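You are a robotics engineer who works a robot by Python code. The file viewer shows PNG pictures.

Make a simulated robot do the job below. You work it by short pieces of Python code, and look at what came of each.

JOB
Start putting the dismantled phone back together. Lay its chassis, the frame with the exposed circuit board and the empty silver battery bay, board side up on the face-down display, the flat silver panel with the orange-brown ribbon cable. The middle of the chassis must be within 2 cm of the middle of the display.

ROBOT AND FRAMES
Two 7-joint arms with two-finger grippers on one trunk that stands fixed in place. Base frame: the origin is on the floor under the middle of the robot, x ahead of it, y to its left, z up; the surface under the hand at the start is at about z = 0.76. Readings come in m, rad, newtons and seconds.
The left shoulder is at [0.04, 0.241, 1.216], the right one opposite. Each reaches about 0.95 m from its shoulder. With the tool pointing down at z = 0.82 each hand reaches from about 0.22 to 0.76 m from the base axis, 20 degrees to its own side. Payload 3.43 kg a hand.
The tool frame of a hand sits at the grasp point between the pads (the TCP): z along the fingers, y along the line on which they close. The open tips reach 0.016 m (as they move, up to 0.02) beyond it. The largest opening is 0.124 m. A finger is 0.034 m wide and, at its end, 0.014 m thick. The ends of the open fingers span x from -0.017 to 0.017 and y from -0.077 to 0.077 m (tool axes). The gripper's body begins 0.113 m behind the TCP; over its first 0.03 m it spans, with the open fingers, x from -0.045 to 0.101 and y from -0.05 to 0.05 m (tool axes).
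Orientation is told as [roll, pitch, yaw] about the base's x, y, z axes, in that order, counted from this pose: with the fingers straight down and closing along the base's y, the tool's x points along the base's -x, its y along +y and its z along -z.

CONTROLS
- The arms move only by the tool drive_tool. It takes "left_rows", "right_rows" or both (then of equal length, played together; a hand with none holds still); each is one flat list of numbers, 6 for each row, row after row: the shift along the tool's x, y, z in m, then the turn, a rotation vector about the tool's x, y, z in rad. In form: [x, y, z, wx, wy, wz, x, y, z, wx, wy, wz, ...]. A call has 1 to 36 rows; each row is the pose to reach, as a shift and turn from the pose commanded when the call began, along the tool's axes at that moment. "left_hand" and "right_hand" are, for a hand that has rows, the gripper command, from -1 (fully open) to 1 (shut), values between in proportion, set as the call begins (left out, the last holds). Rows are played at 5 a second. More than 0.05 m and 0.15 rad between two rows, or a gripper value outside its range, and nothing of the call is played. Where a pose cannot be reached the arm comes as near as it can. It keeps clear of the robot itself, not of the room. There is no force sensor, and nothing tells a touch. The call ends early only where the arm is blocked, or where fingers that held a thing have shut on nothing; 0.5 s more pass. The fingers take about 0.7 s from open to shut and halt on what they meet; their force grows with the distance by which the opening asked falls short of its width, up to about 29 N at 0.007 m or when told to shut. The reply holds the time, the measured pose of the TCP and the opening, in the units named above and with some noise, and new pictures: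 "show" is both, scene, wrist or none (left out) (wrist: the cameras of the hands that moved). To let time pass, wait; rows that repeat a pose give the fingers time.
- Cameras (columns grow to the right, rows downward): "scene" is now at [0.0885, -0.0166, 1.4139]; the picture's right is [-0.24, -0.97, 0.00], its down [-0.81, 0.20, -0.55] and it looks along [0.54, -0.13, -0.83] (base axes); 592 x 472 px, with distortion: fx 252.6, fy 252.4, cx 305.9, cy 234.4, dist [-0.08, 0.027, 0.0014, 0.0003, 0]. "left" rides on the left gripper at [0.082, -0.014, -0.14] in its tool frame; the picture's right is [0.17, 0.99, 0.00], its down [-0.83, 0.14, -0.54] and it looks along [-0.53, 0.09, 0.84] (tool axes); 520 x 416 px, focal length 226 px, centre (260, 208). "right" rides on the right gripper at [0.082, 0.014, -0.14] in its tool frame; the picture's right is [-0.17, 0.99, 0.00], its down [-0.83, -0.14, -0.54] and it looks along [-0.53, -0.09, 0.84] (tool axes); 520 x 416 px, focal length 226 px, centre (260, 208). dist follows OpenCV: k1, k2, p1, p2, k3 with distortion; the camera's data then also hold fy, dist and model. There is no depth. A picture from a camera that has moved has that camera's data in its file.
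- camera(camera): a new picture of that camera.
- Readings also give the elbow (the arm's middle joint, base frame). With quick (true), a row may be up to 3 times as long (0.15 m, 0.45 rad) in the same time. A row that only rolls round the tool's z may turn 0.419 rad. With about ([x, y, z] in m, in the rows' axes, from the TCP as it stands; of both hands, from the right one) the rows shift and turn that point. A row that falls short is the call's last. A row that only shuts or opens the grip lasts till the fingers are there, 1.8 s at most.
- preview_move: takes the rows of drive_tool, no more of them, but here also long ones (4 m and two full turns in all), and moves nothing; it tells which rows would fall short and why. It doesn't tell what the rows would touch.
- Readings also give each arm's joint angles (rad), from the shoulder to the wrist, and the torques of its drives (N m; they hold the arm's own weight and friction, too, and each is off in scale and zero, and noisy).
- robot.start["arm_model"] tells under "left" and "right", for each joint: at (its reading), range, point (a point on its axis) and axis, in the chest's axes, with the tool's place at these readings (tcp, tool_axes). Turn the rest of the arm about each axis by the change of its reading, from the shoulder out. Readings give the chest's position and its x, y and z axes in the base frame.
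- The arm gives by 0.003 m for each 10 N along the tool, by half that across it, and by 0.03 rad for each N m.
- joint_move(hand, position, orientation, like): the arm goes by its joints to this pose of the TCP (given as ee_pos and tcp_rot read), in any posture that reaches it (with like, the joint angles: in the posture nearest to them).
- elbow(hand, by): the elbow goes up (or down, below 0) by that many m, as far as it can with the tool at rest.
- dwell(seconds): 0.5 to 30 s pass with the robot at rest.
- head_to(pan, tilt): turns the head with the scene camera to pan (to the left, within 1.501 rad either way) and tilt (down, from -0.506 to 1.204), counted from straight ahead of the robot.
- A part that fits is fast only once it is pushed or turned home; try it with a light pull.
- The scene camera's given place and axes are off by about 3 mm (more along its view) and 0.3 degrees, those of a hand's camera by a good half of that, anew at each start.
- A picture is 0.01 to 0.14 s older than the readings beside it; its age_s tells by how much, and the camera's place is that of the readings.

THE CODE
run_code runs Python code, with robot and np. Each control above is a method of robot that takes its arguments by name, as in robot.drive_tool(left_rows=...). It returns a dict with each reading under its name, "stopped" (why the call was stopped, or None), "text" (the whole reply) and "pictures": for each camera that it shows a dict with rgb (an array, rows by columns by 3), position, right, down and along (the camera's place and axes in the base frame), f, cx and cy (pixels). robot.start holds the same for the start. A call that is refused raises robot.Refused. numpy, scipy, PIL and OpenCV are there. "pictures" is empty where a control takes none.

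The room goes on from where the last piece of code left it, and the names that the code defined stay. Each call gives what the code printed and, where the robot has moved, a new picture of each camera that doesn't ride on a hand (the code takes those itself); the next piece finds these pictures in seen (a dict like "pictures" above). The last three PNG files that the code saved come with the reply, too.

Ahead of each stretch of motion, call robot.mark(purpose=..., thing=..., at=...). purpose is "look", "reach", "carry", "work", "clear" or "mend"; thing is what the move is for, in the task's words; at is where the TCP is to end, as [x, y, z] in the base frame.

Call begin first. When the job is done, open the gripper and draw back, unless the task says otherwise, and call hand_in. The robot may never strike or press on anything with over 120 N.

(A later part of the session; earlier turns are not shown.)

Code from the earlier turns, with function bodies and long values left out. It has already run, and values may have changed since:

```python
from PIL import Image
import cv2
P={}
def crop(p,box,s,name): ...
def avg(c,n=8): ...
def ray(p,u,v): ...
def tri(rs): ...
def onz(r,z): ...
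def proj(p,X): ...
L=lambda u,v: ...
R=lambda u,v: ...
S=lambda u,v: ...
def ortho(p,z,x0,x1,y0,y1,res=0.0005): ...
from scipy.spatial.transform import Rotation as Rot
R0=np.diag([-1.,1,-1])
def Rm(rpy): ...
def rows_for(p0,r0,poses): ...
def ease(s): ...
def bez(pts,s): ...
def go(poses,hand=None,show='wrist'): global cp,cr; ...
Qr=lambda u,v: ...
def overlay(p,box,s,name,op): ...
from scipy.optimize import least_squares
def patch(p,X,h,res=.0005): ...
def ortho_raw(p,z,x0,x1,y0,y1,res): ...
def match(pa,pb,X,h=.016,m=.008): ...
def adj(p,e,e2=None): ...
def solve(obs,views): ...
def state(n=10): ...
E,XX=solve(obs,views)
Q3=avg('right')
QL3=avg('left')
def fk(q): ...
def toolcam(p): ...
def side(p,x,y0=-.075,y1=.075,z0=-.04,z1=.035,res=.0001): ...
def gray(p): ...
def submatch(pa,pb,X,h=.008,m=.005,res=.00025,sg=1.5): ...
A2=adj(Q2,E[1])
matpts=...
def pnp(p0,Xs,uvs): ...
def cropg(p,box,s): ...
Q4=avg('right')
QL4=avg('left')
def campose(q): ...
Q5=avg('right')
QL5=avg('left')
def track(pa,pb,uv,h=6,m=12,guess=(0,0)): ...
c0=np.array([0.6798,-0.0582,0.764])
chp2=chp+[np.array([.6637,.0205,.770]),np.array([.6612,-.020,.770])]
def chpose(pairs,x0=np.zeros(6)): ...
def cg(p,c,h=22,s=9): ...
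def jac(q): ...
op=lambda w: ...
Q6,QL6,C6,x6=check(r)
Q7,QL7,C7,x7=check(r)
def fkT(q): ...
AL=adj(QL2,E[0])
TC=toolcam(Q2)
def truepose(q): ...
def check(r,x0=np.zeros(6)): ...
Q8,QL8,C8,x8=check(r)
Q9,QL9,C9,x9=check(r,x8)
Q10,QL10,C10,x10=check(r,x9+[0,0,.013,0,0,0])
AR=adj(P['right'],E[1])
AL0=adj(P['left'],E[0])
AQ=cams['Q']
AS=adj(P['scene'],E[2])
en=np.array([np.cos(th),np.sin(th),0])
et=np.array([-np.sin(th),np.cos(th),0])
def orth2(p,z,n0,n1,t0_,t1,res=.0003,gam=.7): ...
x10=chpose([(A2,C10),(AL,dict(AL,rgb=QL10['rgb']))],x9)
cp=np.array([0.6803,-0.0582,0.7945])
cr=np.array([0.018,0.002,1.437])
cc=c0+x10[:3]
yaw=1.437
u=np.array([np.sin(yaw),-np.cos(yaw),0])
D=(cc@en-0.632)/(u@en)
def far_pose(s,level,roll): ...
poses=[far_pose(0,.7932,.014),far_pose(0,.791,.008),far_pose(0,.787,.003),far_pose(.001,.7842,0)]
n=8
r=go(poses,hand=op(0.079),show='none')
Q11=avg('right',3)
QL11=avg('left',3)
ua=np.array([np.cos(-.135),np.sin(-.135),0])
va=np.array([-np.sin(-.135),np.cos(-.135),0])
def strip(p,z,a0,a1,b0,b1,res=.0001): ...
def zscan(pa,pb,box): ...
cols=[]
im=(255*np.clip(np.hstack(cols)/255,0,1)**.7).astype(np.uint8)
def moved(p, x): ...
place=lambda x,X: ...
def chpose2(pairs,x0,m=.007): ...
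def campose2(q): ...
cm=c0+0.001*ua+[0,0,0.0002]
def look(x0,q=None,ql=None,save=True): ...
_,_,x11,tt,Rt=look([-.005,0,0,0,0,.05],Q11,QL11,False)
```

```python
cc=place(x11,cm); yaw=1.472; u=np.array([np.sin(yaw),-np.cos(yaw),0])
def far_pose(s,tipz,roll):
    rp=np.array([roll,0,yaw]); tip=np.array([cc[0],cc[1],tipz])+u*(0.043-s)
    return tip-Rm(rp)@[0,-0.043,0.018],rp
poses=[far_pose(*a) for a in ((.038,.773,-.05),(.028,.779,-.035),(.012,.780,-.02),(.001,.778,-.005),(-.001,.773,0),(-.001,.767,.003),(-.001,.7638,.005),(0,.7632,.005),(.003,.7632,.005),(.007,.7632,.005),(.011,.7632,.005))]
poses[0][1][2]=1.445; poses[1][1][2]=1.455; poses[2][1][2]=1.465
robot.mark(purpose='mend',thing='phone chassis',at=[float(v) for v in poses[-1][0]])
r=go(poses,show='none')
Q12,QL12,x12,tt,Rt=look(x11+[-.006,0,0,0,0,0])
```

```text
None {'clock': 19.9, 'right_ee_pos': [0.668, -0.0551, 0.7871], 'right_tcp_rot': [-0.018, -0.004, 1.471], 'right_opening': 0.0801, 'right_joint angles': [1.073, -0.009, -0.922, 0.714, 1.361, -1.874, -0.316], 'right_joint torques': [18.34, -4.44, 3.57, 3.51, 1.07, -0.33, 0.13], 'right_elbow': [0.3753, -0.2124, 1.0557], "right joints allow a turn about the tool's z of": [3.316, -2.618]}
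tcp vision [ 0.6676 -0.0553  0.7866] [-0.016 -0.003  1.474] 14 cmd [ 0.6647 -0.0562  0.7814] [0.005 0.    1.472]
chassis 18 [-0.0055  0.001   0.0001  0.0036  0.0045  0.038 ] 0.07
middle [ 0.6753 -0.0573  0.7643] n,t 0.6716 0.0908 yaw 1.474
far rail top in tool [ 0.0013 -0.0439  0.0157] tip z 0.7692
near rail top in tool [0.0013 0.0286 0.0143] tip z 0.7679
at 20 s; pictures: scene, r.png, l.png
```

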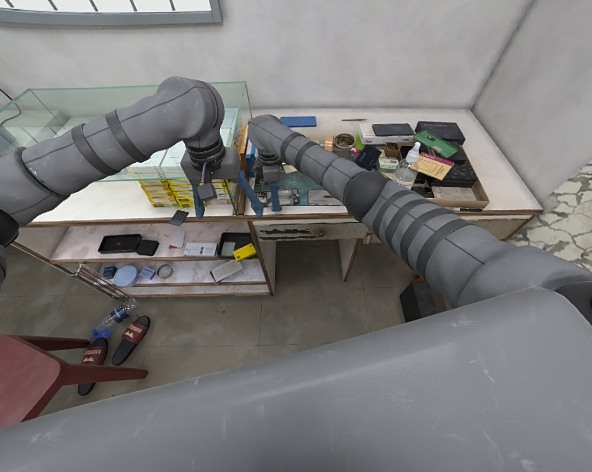

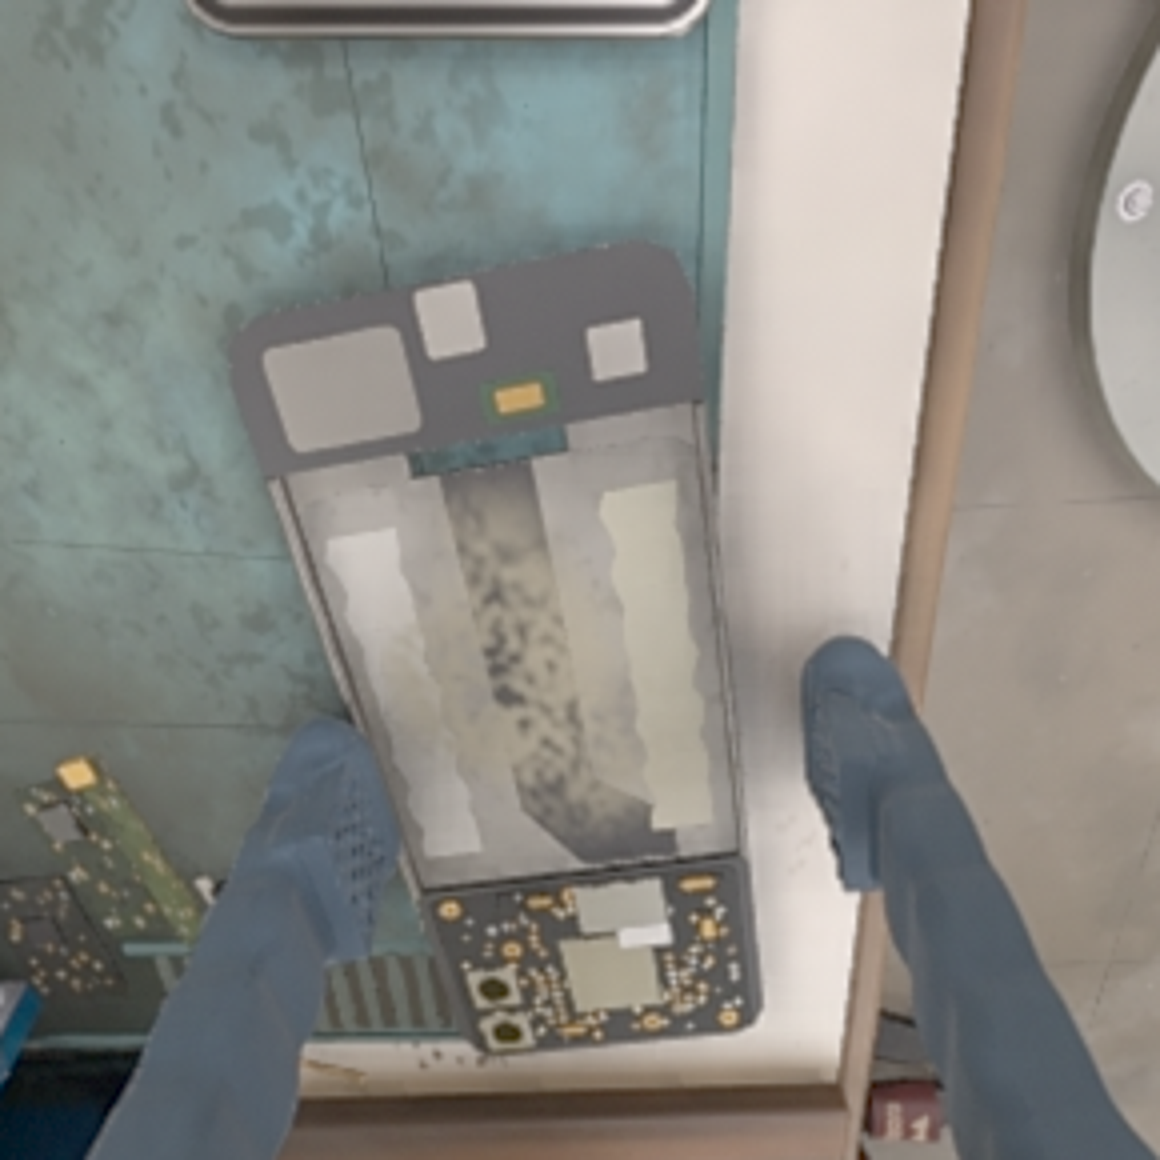

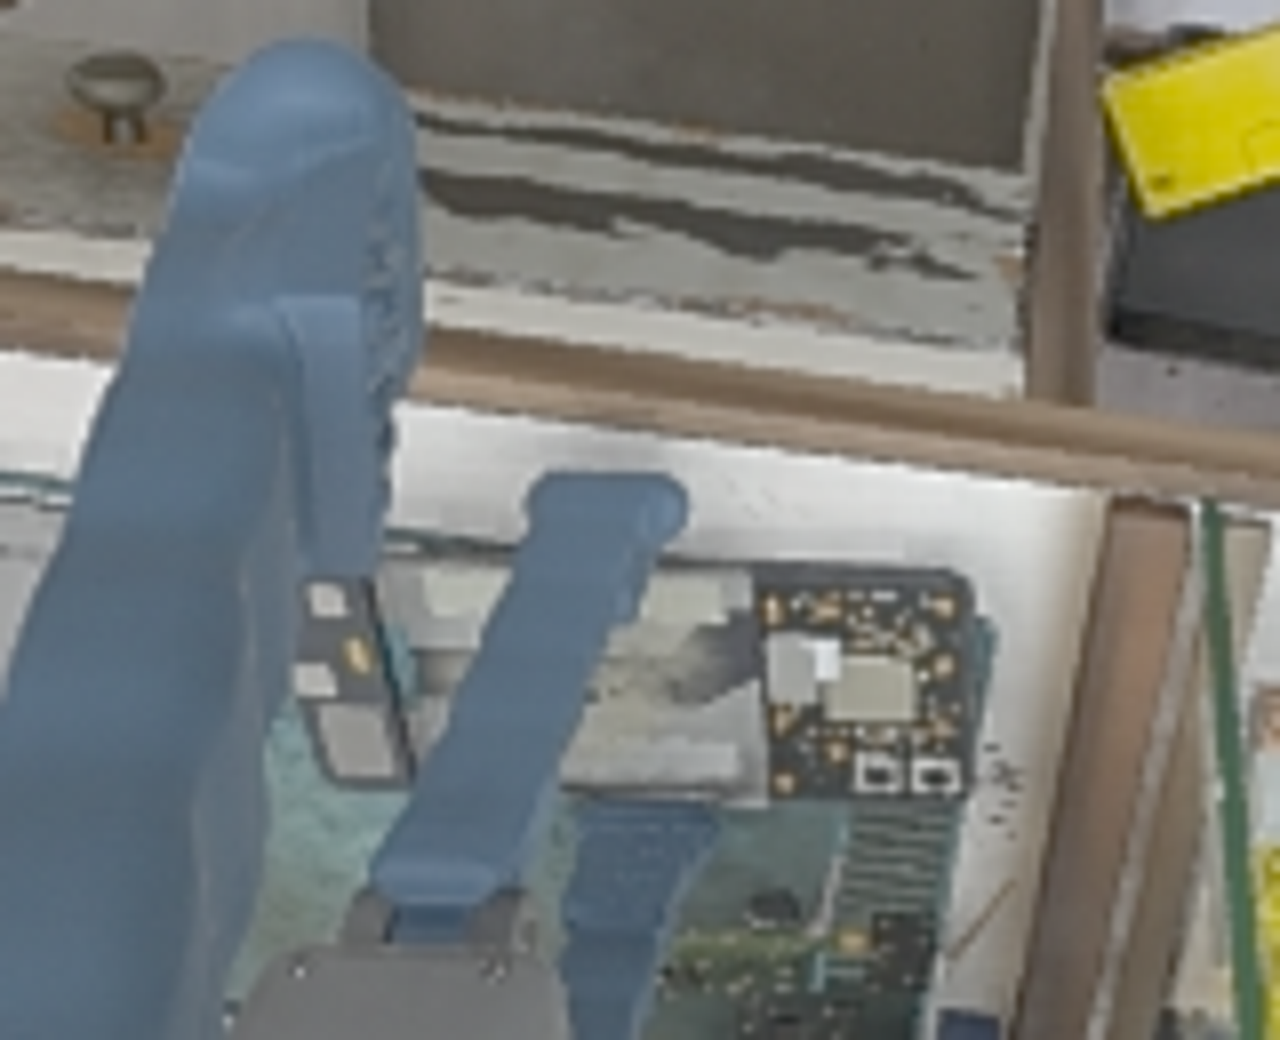

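```python
cc=place(x12,cm); yaw=1.473; u=np.array([np.sin(yaw),-np.cos(yaw),0]); v=np.array([np.cos(yaw),np.sin(yaw),0])
def fp(s,l,tipz,roll):
    rp=np.array([roll,0,yaw]); tip=np.array([cc[0],cc[1],tipz])+u*(0.043-s)+v*l
    return tip-Rm(rp)@[0,-0.043,0.018],rp
poses=[fp(*a) for a in ((.007,0,.768,.003),(.002,.002,.773,0),(.0005,.012,.775,0),(.0005,.028,.775,0),(.0005,.043,.773,-.003),(.0005,.051,.769,-.005),(.0005,.053,.7655,-.005),(.0005,.053,.7640,-.005))]
robot.mark(purpose='mend',thing='phone chassis',at=[float(a) for a in poses[-1][0]])
r=go(poses,show='none')
Q13,QL13,x13,tt,Rt=look(x12)
```

```text
None {'clock': 21.7, 'right_ee_pos': [0.6785, -0.0114, 0.7887], 'right_tcp_rot': [-0.008, 0.0, 1.475], 'right_opening': 0.0788, 'right_joint angles': [1.23, -0.255, -0.935, 0.206, 1.299, -1.646, -0.552], 'right_joint torques': [27.97, -5.14, 2.11, 4.75, -0.18, -0.04, 0.12], 'right_elbow': [0.3729, -0.1234, 1.1149], 'right hand out of reach, approached as far as the arm can': 'row 6 (row 6: the arm is stretched; short by 0.006 m and 0.0 rad)', "right joints allow a turn about the tool's z of": [3.491, -2.443]}
tcp vision [ 0.6784 -0.0106  0.7878] [-0.007 -0.002  1.476] 6 cmd [ 0.6799 -0.0045  0.7818] [-0.005  0.     1.473]
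chassis 13 [-0.0052  0.001  -0.0004 -0.0014 -0.0066  0.0408] 0.12
middle [ 0.6756 -0.0573  0.7638] n,t 0.6719 0.0909 yaw 1.477
far rail top in tool [ 0.0467 -0.0378  0.0165] tip z 0.7701
near rail top in tool [0.0467 0.0347 0.0165] tip z 0.7695
at 22 s; pictures: scene, r.png, l.png
```

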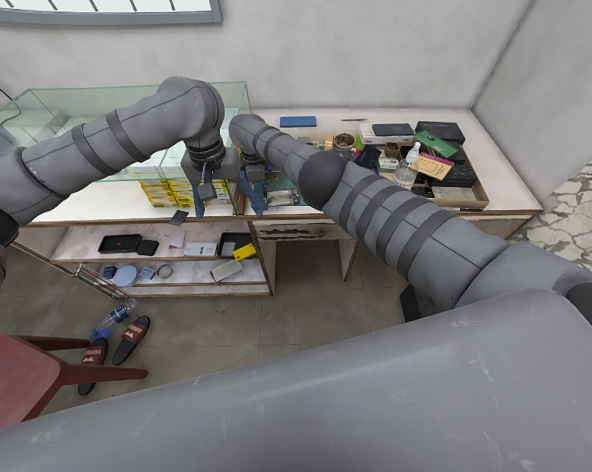

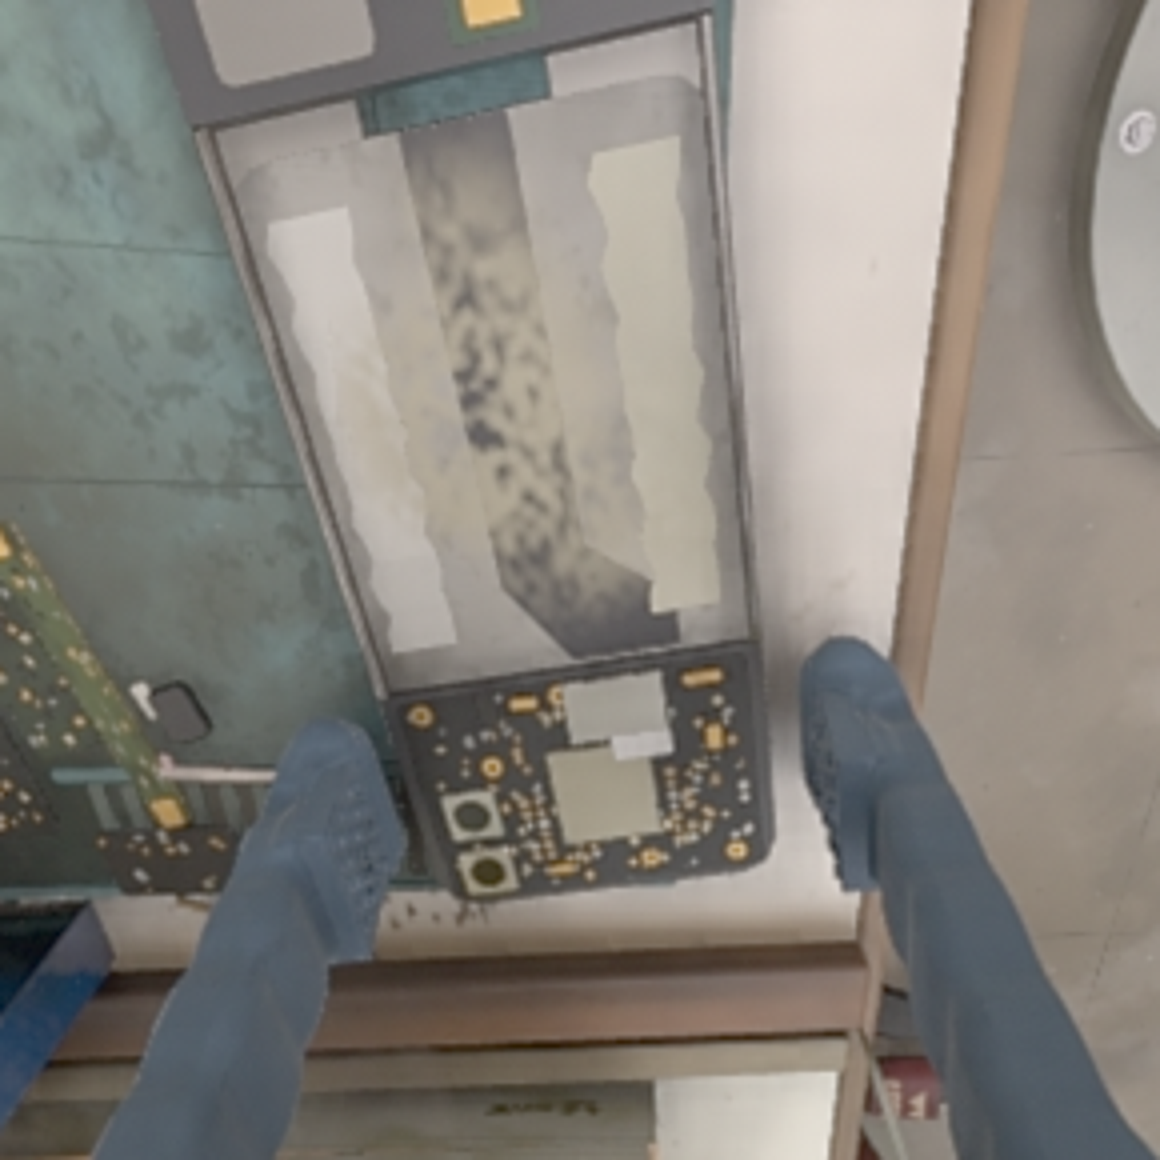

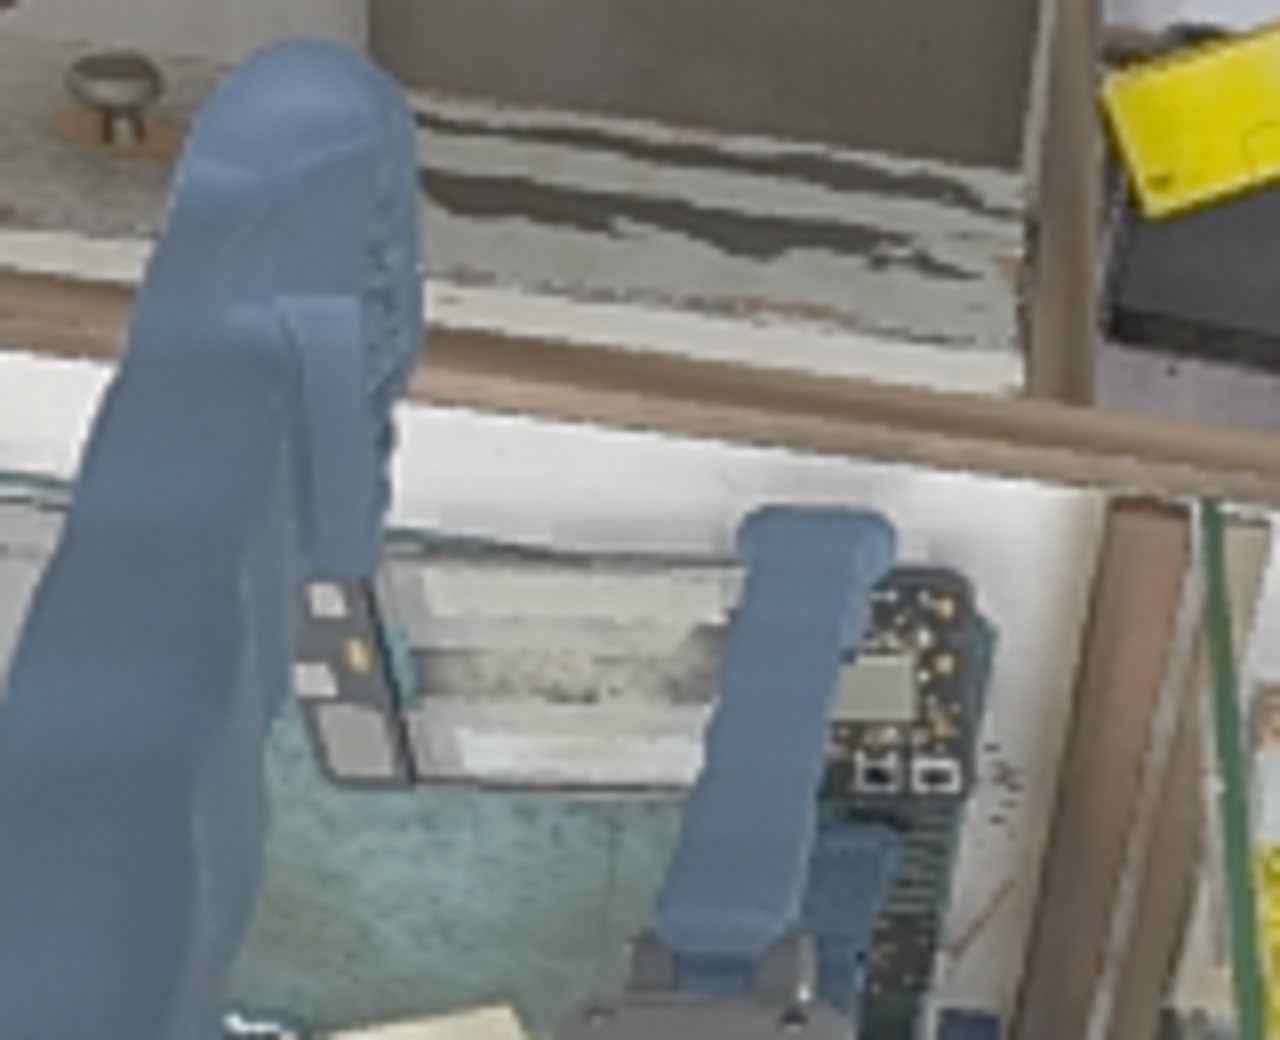

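```python
print(r['text'])
print(poses[5])
for row in ([0,0,0,0,0,0],[0,-.005,0,0,0,0],[0,-.01,0,0,0,0],[0,-.02,0,0,0,0],[0,0,.007,0,0,0]): print(row,robot.preview_move(right_rows=row)['text'])
cp=np.array([0.6781,-0.0110,0.7876]); cr=np.array([-0.005,0,1.473])
for roll in (-.02,-.03,-.04,-.05):
    print(roll,robot.preview_move(right_rows=rows_for(cp,cr,[fp(0,.047,.7643,roll)]))['text'])
Image.fromarray(cropg(Q13,(140,10,330,240),5)).save('r.png')
```

```text
clock: 21.7
left_ee_pos: [0.4874, 0.0674, 0.9649]
left_tcp_rot: [-0.001, -0.002, -0.218]
left_opening: 0.1239
left_joint angles: [1.403, 0.468, -1.379, 1.817, 2.185, -2.129, 1.84]
left_joint torques: [23.67, 1.81, 13.2, 2.2, -0.22, 0.45, 0.1]
left_elbow: [0.3759, 0.3792, 1.1653]
right_ee_pos: [0.6785, -0.0114, 0.7887]
right_tcp_rot: [-0.008, 0.0, 1.475]
right_opening: 0.0788
right_joint angles: [1.23, -0.255, -0.935, 0.206, 1.299, -1.646, -0.552]
right_joint torques: [27.97, -5.14, 2.11, 4.75, -0.18, -0.04, 0.12]
right_elbow: [0.3729, -0.1234, 1.1149]
right hand out of reach, approached as far as the arm can: row 6 (row 6: the arm is stretched; short by 0.006 m and 0.0 rad)
right joints allow a turn about the tool's z of: [3.491, -2.443]
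chest position: [0.0002, -0.0003, 1.2135]
chest axes: [[1.0, -0.0001, 0.0], [0.0001, 1.0, 0.0], [0.0, 0.0, 1.0]]
head pan, tilt: [-0.237, 0.986]
(array([ 0.67971207, -0.00649408,  0.78678478]), array([-0.005,  0.   ,  1.473]))
[0, 0, 0, 0, 0, 0] every row is in reach
[0, -0.005, 0, 0, 0, 0] right hand would fall short: row 1 (row 1: the arm is stretched; short by 0.004 m and 0.0 rad; no clear posture reaches the last pose from here; it does with the tool turned by [0.175, -0.209, 0.0] rad about the base axes)
[0, -0.01, 0, 0, 0, 0] right hand would fall short: row 1 (row 1: the arm is stretched; short by 0.009 m and 0.0 rad; no clear posture reaches the last pose from here; it does with the tool turned by [-0.052, -0.524, 0.0] rad about the base axes)
[0, -0.02, 0, 0, 0, 0] right hand would fall short: row 1 (row 1: the arm is stretched; short by 0.019 m and 0.0 rad; no clear posture reaches the last pose from here; it does with the tool turned by [-0.052, -0.524, 0.0] rad about the base axes)
[0, 0, 0.007, 0, 0, 0] every row is in reach
-0.02 every row is in reach
-0.03 every row is in reach
-0.04 every row is in reach
-0.05 every row is in reach
at 22 s; pictures: scene, r.png
```

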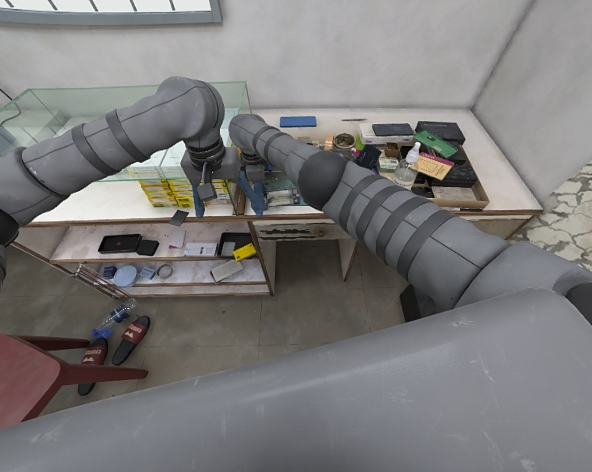

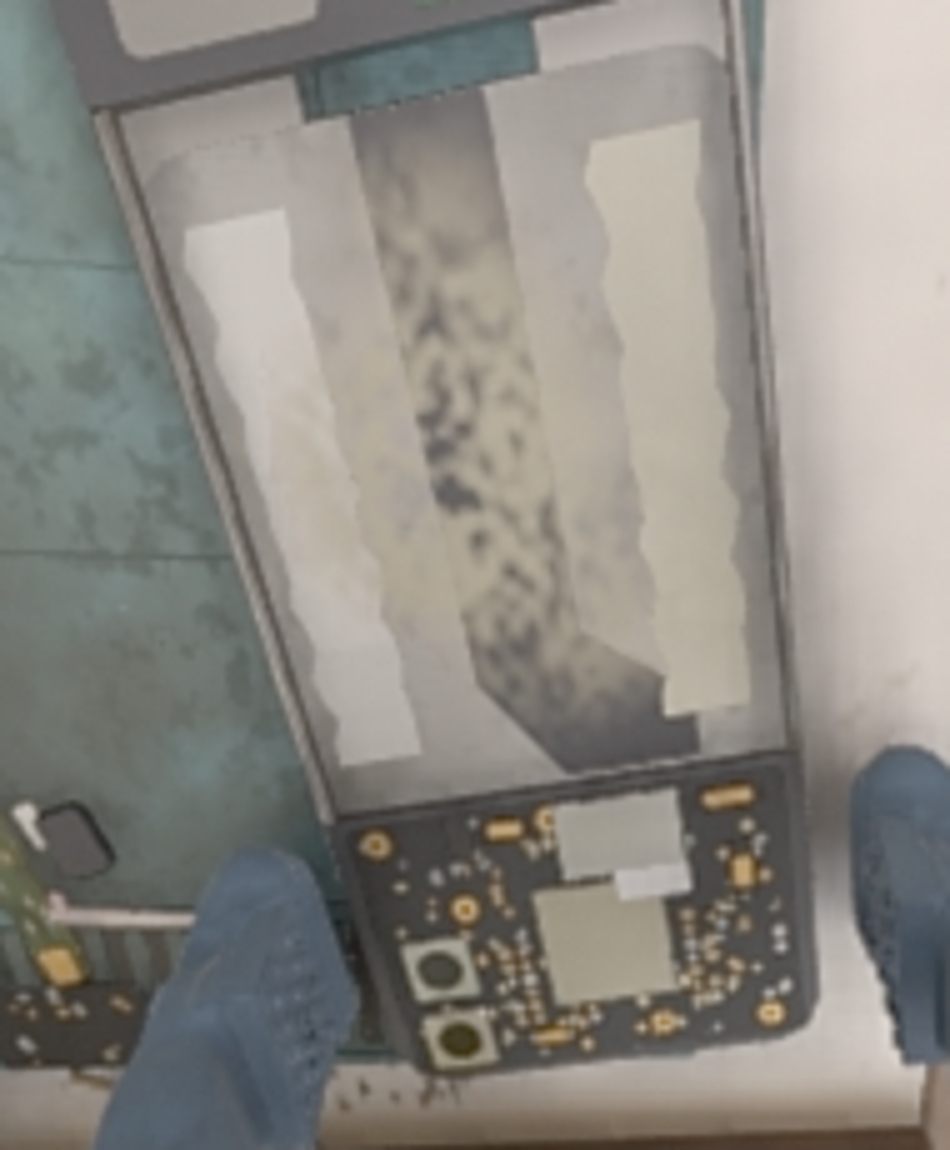

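```python
poses=[fp(.0005,.047,.767,-.017),fp(.0003,.047,.7642,-.022)]
robot.mark(purpose='mend',thing='phone chassis',at=[float(a) for a in poses[-1][0]])
r=go(poses,show='none')
Q14,QL14,x14,tt,Rt=look(x12)
```

```text
None {'clock': 22.6, 'right_ee_pos': [0.6805, -0.0104, 0.783], 'right_tcp_rot': [-0.026, 0.002, 1.473], 'right_opening': 0.0788, 'right_joint angles': [1.192, -0.218, -0.948, 0.307, 1.286, -1.662, -0.501], 'right_joint torques': [26.56, -4.34, 3.14, 5.2, -0.05, -0.17, 0.17], 'right_elbow': [0.3717, -0.134, 1.103], "right joints allow a turn about the tool's z of": [3.665, -2.443]}
tcp vision [ 0.6798 -0.0106  0.7825] [-0.025  0.002  1.476] 6 cmd [ 0.6792 -0.0105  0.7812] [-0.022  0.     1.473]
chassis 12 [-0.0053  0.001   0.0002 -0.002  -0.0028  0.0403] 0.08
middle [ 0.6754 -0.0573  0.7644] n,t 0.6718 0.0908 yaw 1.476
far rail top in tool [ 0.0469 -0.0361  0.0116] tip z 0.7656
near rail top in tool [0.0469 0.0364 0.01  ] tip z 0.7634
at 23 s; pictures: scene, r.png, l.png
```

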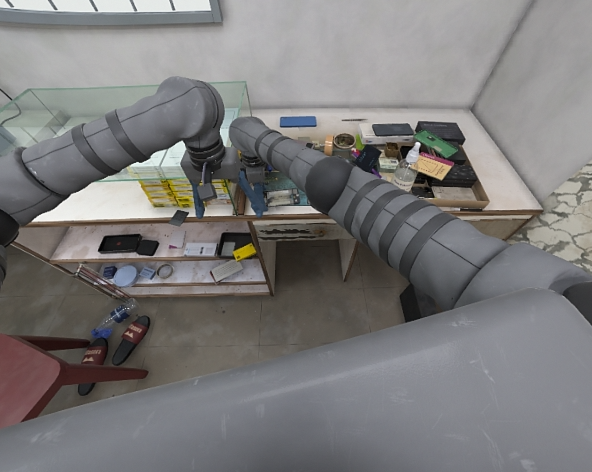

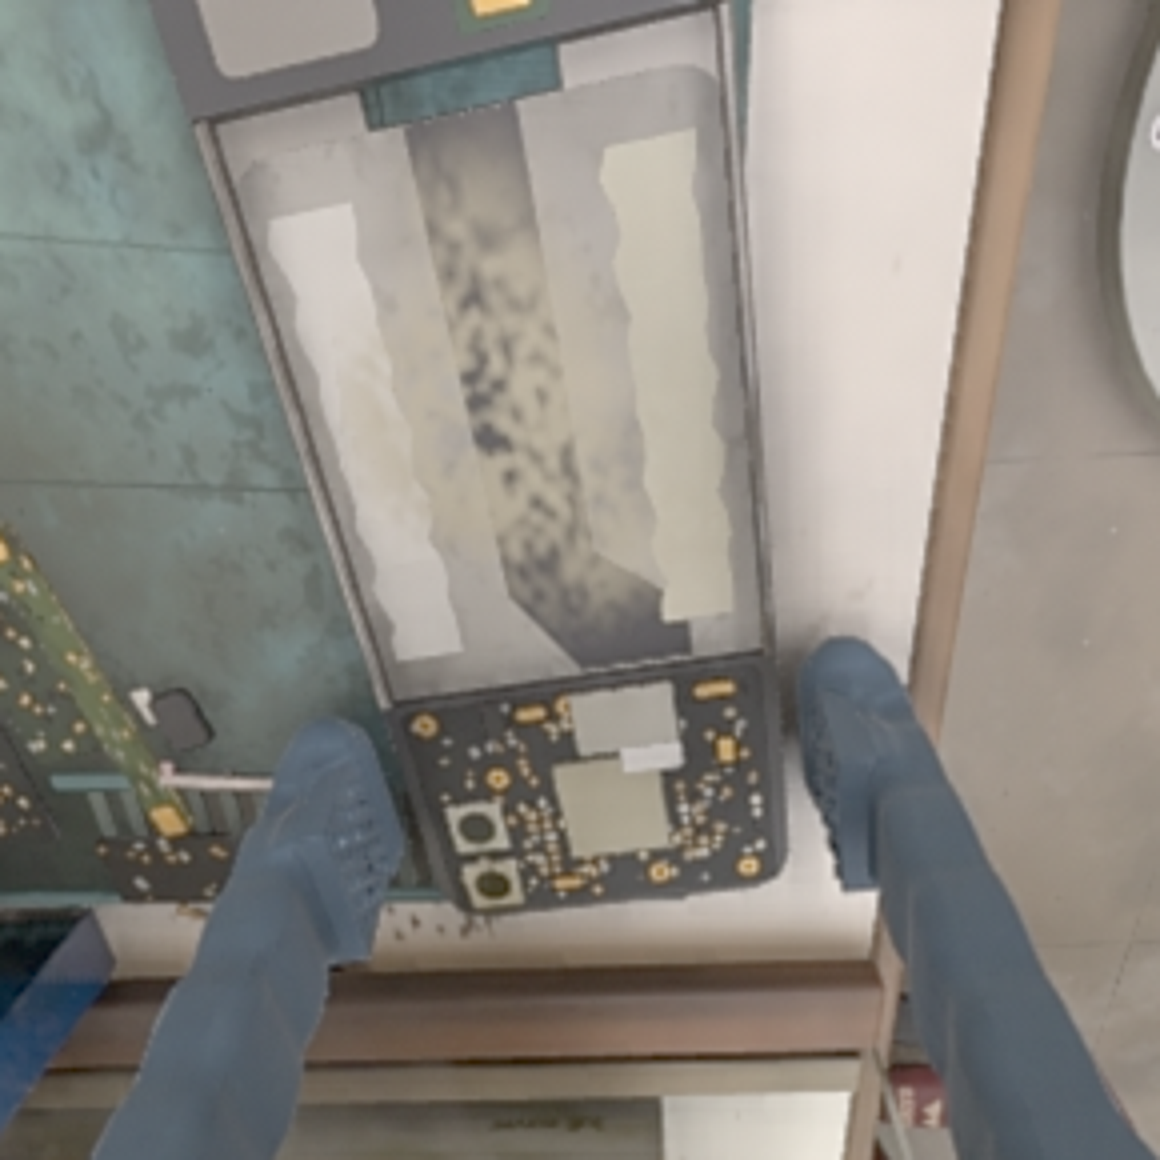

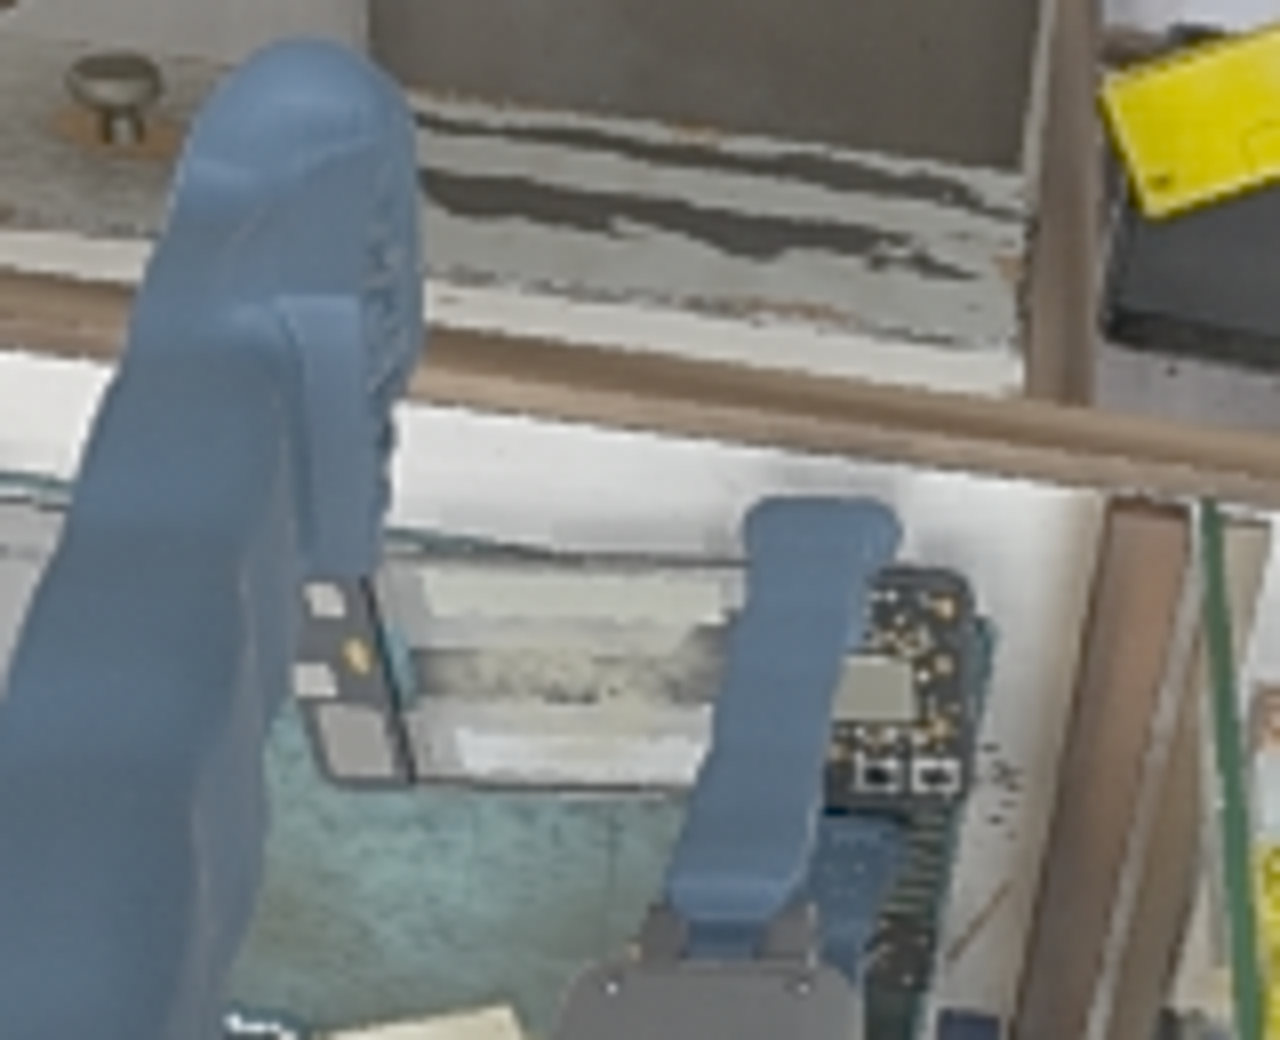

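```python
robot.mark(purpose='mend',thing='phone chassis',at=[0.6798,-0.0106,0.7815])
r=go([(cp+[0,0,-.0015],cr)],hand=op(0.067),show='none')
Q15,QL15,x15,tt,Rt=look(x14)
```

```text
None {'clock': 23.5, 'right_ee_pos': [0.6812, -0.0093, 0.7851], 'right_tcp_rot': [-0.037, 0.001, 1.473], 'right_opening': 0.0683, 'right_joint angles': [1.189, -0.211, -0.949, 0.333, 1.283, -1.669, -0.483], 'right_joint torques': [22.37, -3.97, 2.53, 4.22, -0.08, 0.42, 0.09], 'right_elbow': [0.3748, -0.1397, 1.0986], "right joints allow a turn about the tool's z of": [3.665, -2.443]}
tcp vision [ 0.6811 -0.0098  0.7848] [-0.035  0.     1.475] 6 cmd [ 0.6792 -0.0105  0.7797] [-0.022  0.     1.473]
chassis 11 [-0.0025  0.0016  0.0008  0.0102  0.0454  0.0325] 0.05
middle [ 0.6783 -0.0567  0.7649] n,t 0.6745 0.092 yaw 1.468
far rail top in tool [ 0.0472 -0.0377  0.0155] tip z 0.7684
near rail top in tool [0.0468 0.0345 0.0096] tip z 0.7653
at 24 s; pictures: scene, r.png, l.png
```

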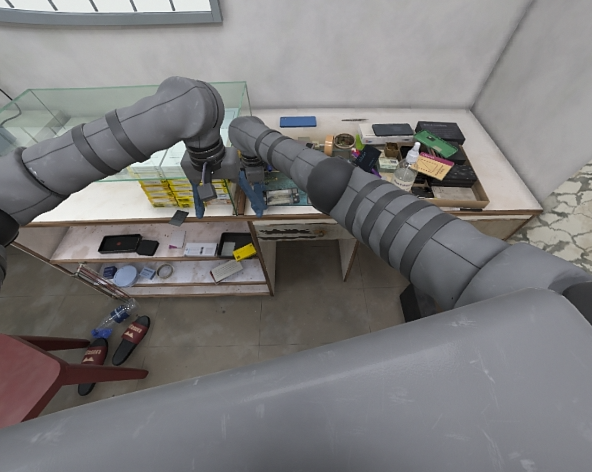

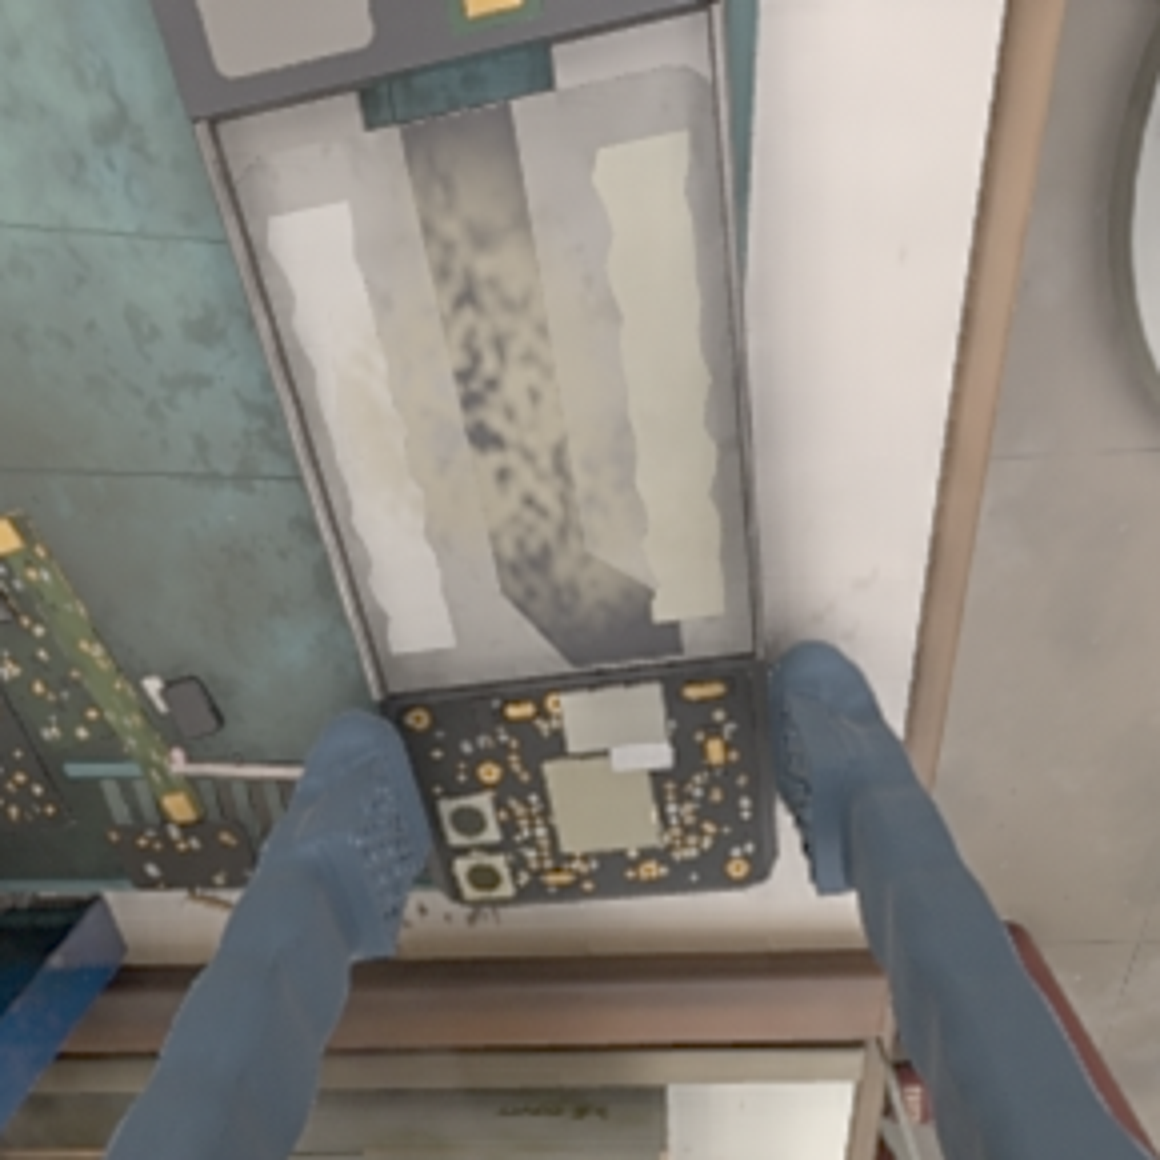

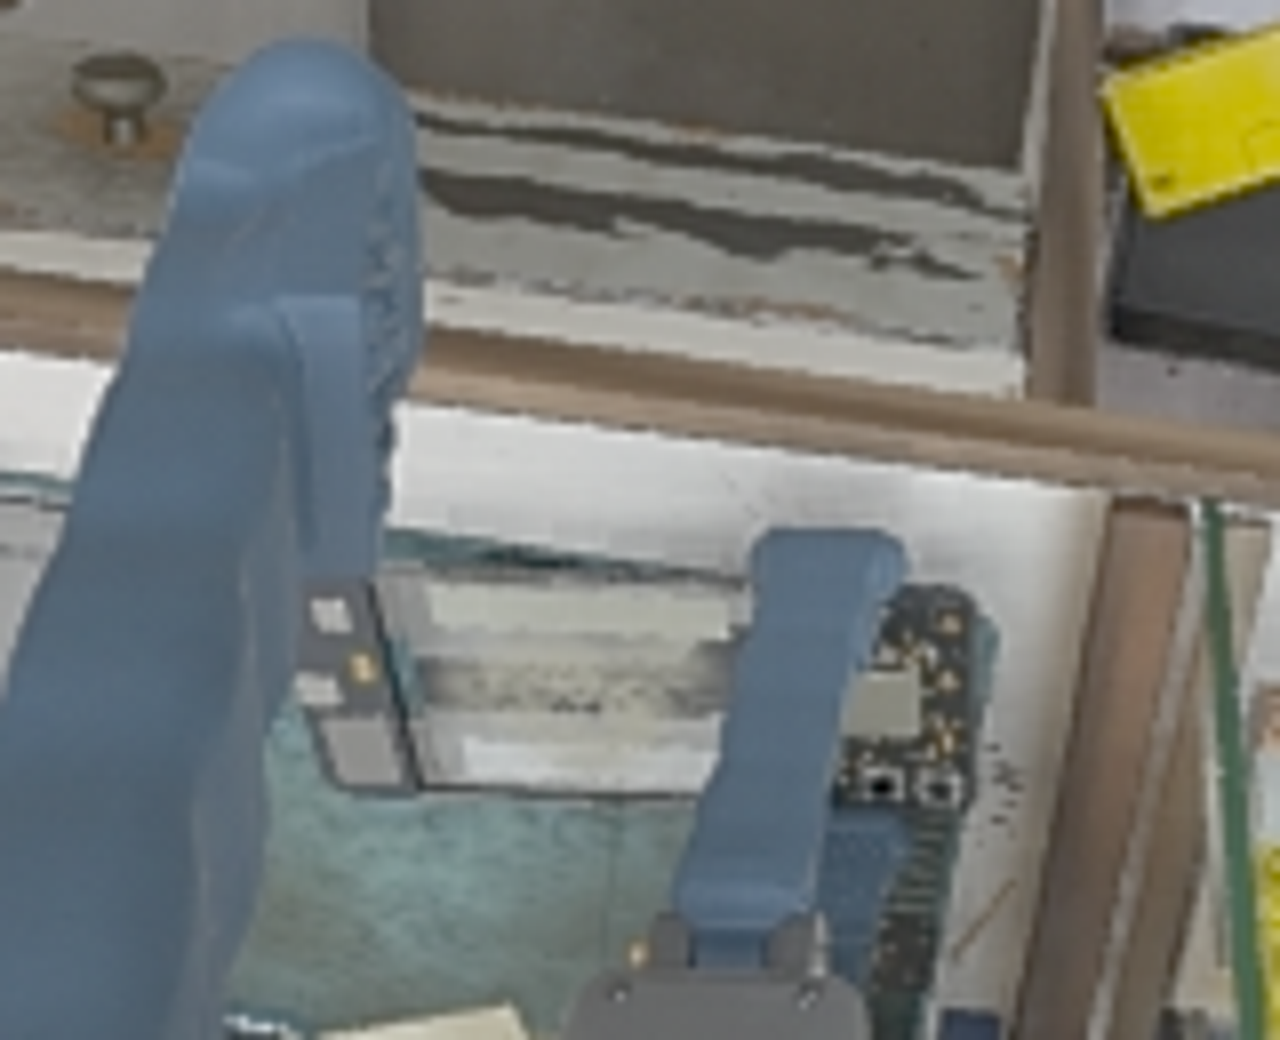

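```python
robot.mark(purpose='carry',thing='phone chassis',at=[0.676,-0.012,0.795])
r=go([(cp+d,cr) for d in np.array([[0,0,.005],[-.001,-.0005,.010],[-.003,-.0015,.015]])],show='none')
Q16,QL16,x16,tt,Rt=look(x15+[-.002,0,.004,0,0,0])
```

```text
stopped in row 3 (right hand): the held thing left the tool; the commanded pose is now the measured one {'clock': 24.8, 'right_ee_pos': [0.6773, -0.0123, 0.796], 'right_tcp_rot': [-0.028, -0.001, 1.472], 'right_opening': 0.0661, 'right_joint angles': [1.157, -0.155, -0.932, 0.482, 1.309, -1.773, -0.391], 'right_joint torques': [27.39, -3.95, 4.38, 5.15, -0.01, -0.19, 0.17], 'right_elbow': [0.374, -0.1579, 1.09], "right joints allow a turn about the tool's z of": [3.316, -2.618]}
tcp vision [ 0.677  -0.0117  0.7953] [-0.027 -0.     1.476] 6 cmd [ 0.6762 -0.012   0.7947] [-0.022  0.     1.473]
chassis 12 [-0.0023  0.0017 -0.0001  0.0015 -0.004   0.0282] 0.08
middle [ 0.6785 -0.0566  0.7641] n,t 0.6746 0.0922 yaw 1.464
far rail top in tool [ 0.045  -0.0413  0.0247] tip z 0.7784
near rail top in tool [0.0441 0.0312 0.023 ] tip z 0.7761
at 25 s; pictures: scene, r.png, l.png
```

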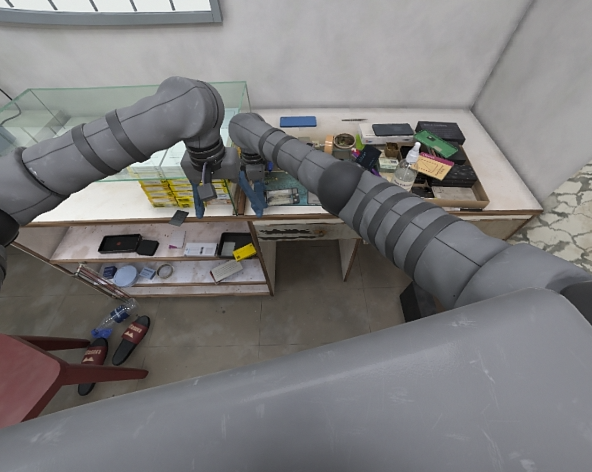

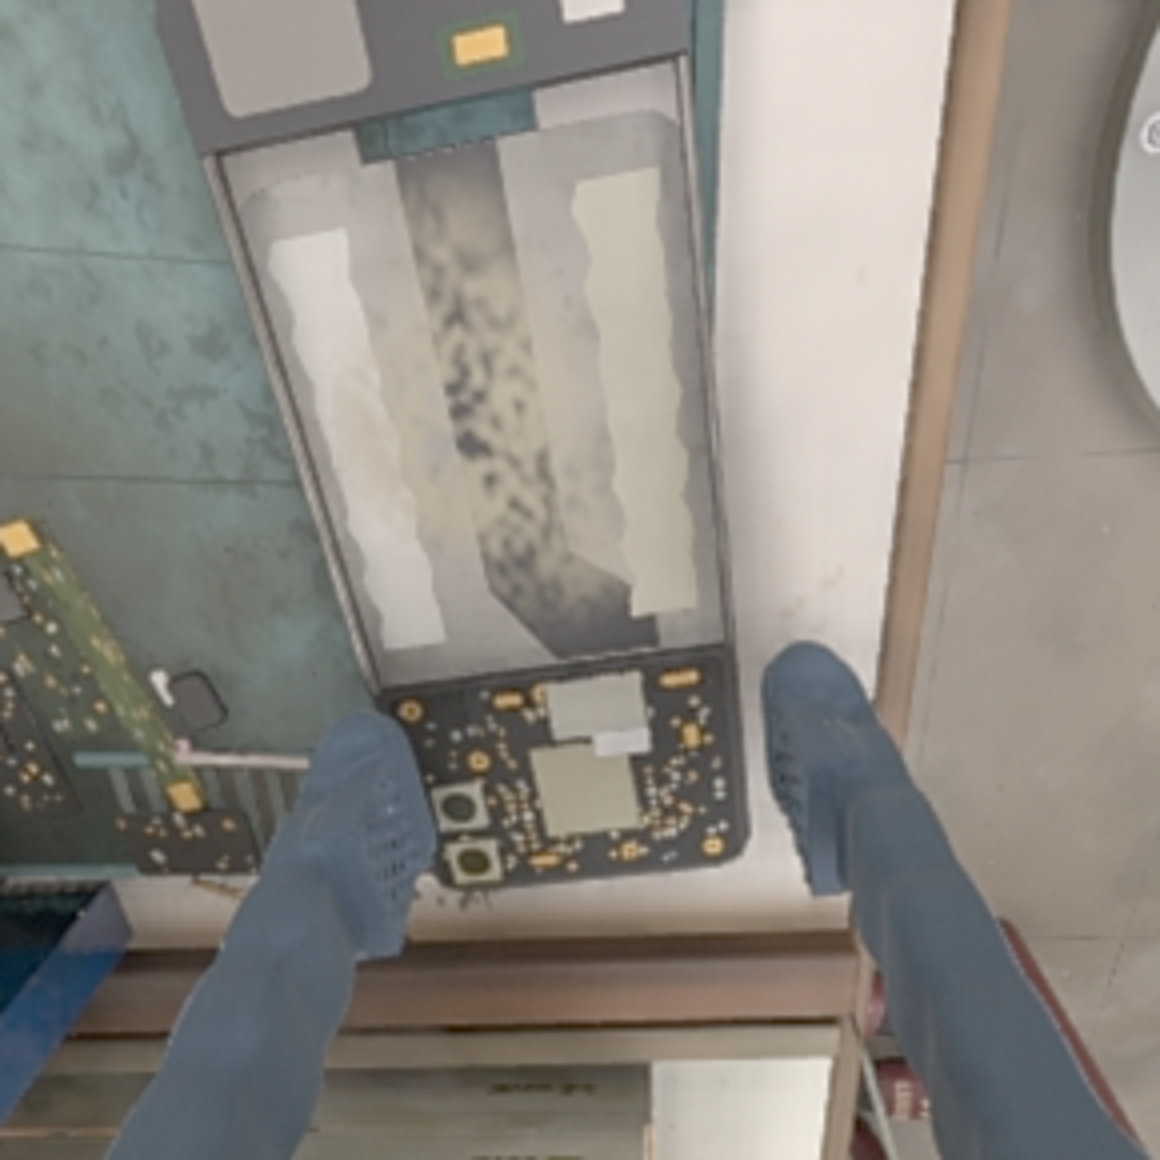

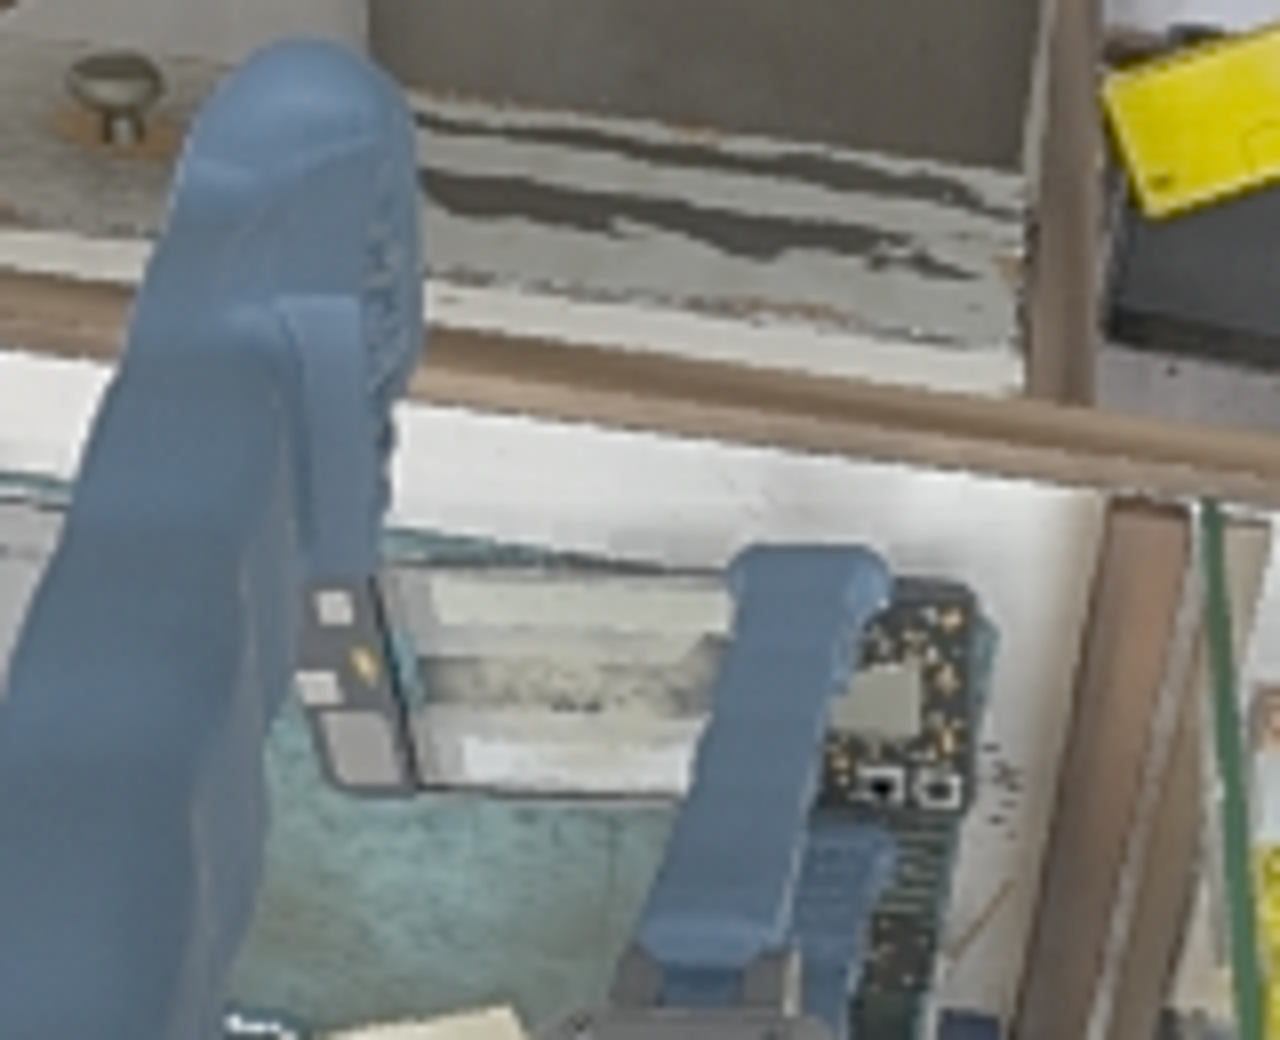

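```python
cp=np.array([0.677,-0.0117,0.7953]); cr=np.array([-0.027,0,1.476])
cc=place(x16,cm); yaw=1.464; u=np.array([np.sin(yaw),-np.cos(yaw),0]); v=np.array([np.cos(yaw),np.sin(yaw),0])
def np_(off,l,nearz,roll):
    # off: the hand's middle beyond the chassis's middle; nearz: height of the near tip
    rp=np.array([roll,0,yaw]); tip=np.array([cc[0],cc[1],nearz])+u*(off-0.042)+v*l
    return tip-Rm(rp)@[0,0.042,0.018],rp
poses=[np_(*a) for a in ((-.004,.039,.777,-.027),(-.0005,.027,.777,-.027),(.0022,.018,.776,-.027),(.0028,.016,.773,-.027),(.0028,.016,.770,-.027),(.0028,.016,.7683,-.027))]
pv=robot.preview_move(right_rows=rows_for(cp,cr,poses))['text']; print(pv)
if 'every row' in pv:
    robot.mark(purpose='mend',thing='phone chassis',at=[float(a) for a in poses[-1][0]])
    r=go(poses,hand=op(0.0701),show='none')
    Q17,QL17,x17,tt,Rt=look(x16+[0,0,.002,0,-.05,0])
```

```text
every row is in reach
None {'clock': 26.5, 'right_ee_pos': [0.6835, -0.0417, 0.7902], 'right_tcp_rot': [-0.024, -0.001, 1.464], 'right_opening': 0.0695, 'right_joint angles': [1.14, -0.101, -0.916, 0.513, 1.311, -1.78, -0.412], 'right_joint torques': [24.8, -4.56, 3.65, 4.61, -0.12, 0.06, 0.09], 'right_elbow': [0.3741, -0.1749, 1.0831], "right joints allow a turn about the tool's z of": [3.491, -2.618]}
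tcp vision [ 0.6826 -0.0407  0.7897] [-2.500e-02  1.000e-03  1.465e+00] 9 cmd [ 0.6825 -0.0409  0.7874] [-0.027  0.     1.464]
chassis 18 [-0.0023  0.0018  0.0006 -0.015  -0.0325  0.0267] 0.12
middle [ 0.6785 -0.0565  0.7648] n,t 0.6745 0.0923 yaw 1.462
far rail top in tool [ 0.0161 -0.0331  0.0172] tip z 0.7728
near rail top in tool [0.0159 0.0394 0.0178] tip z 0.7707
at 26 s; pictures: scene, r.png, l.png
```

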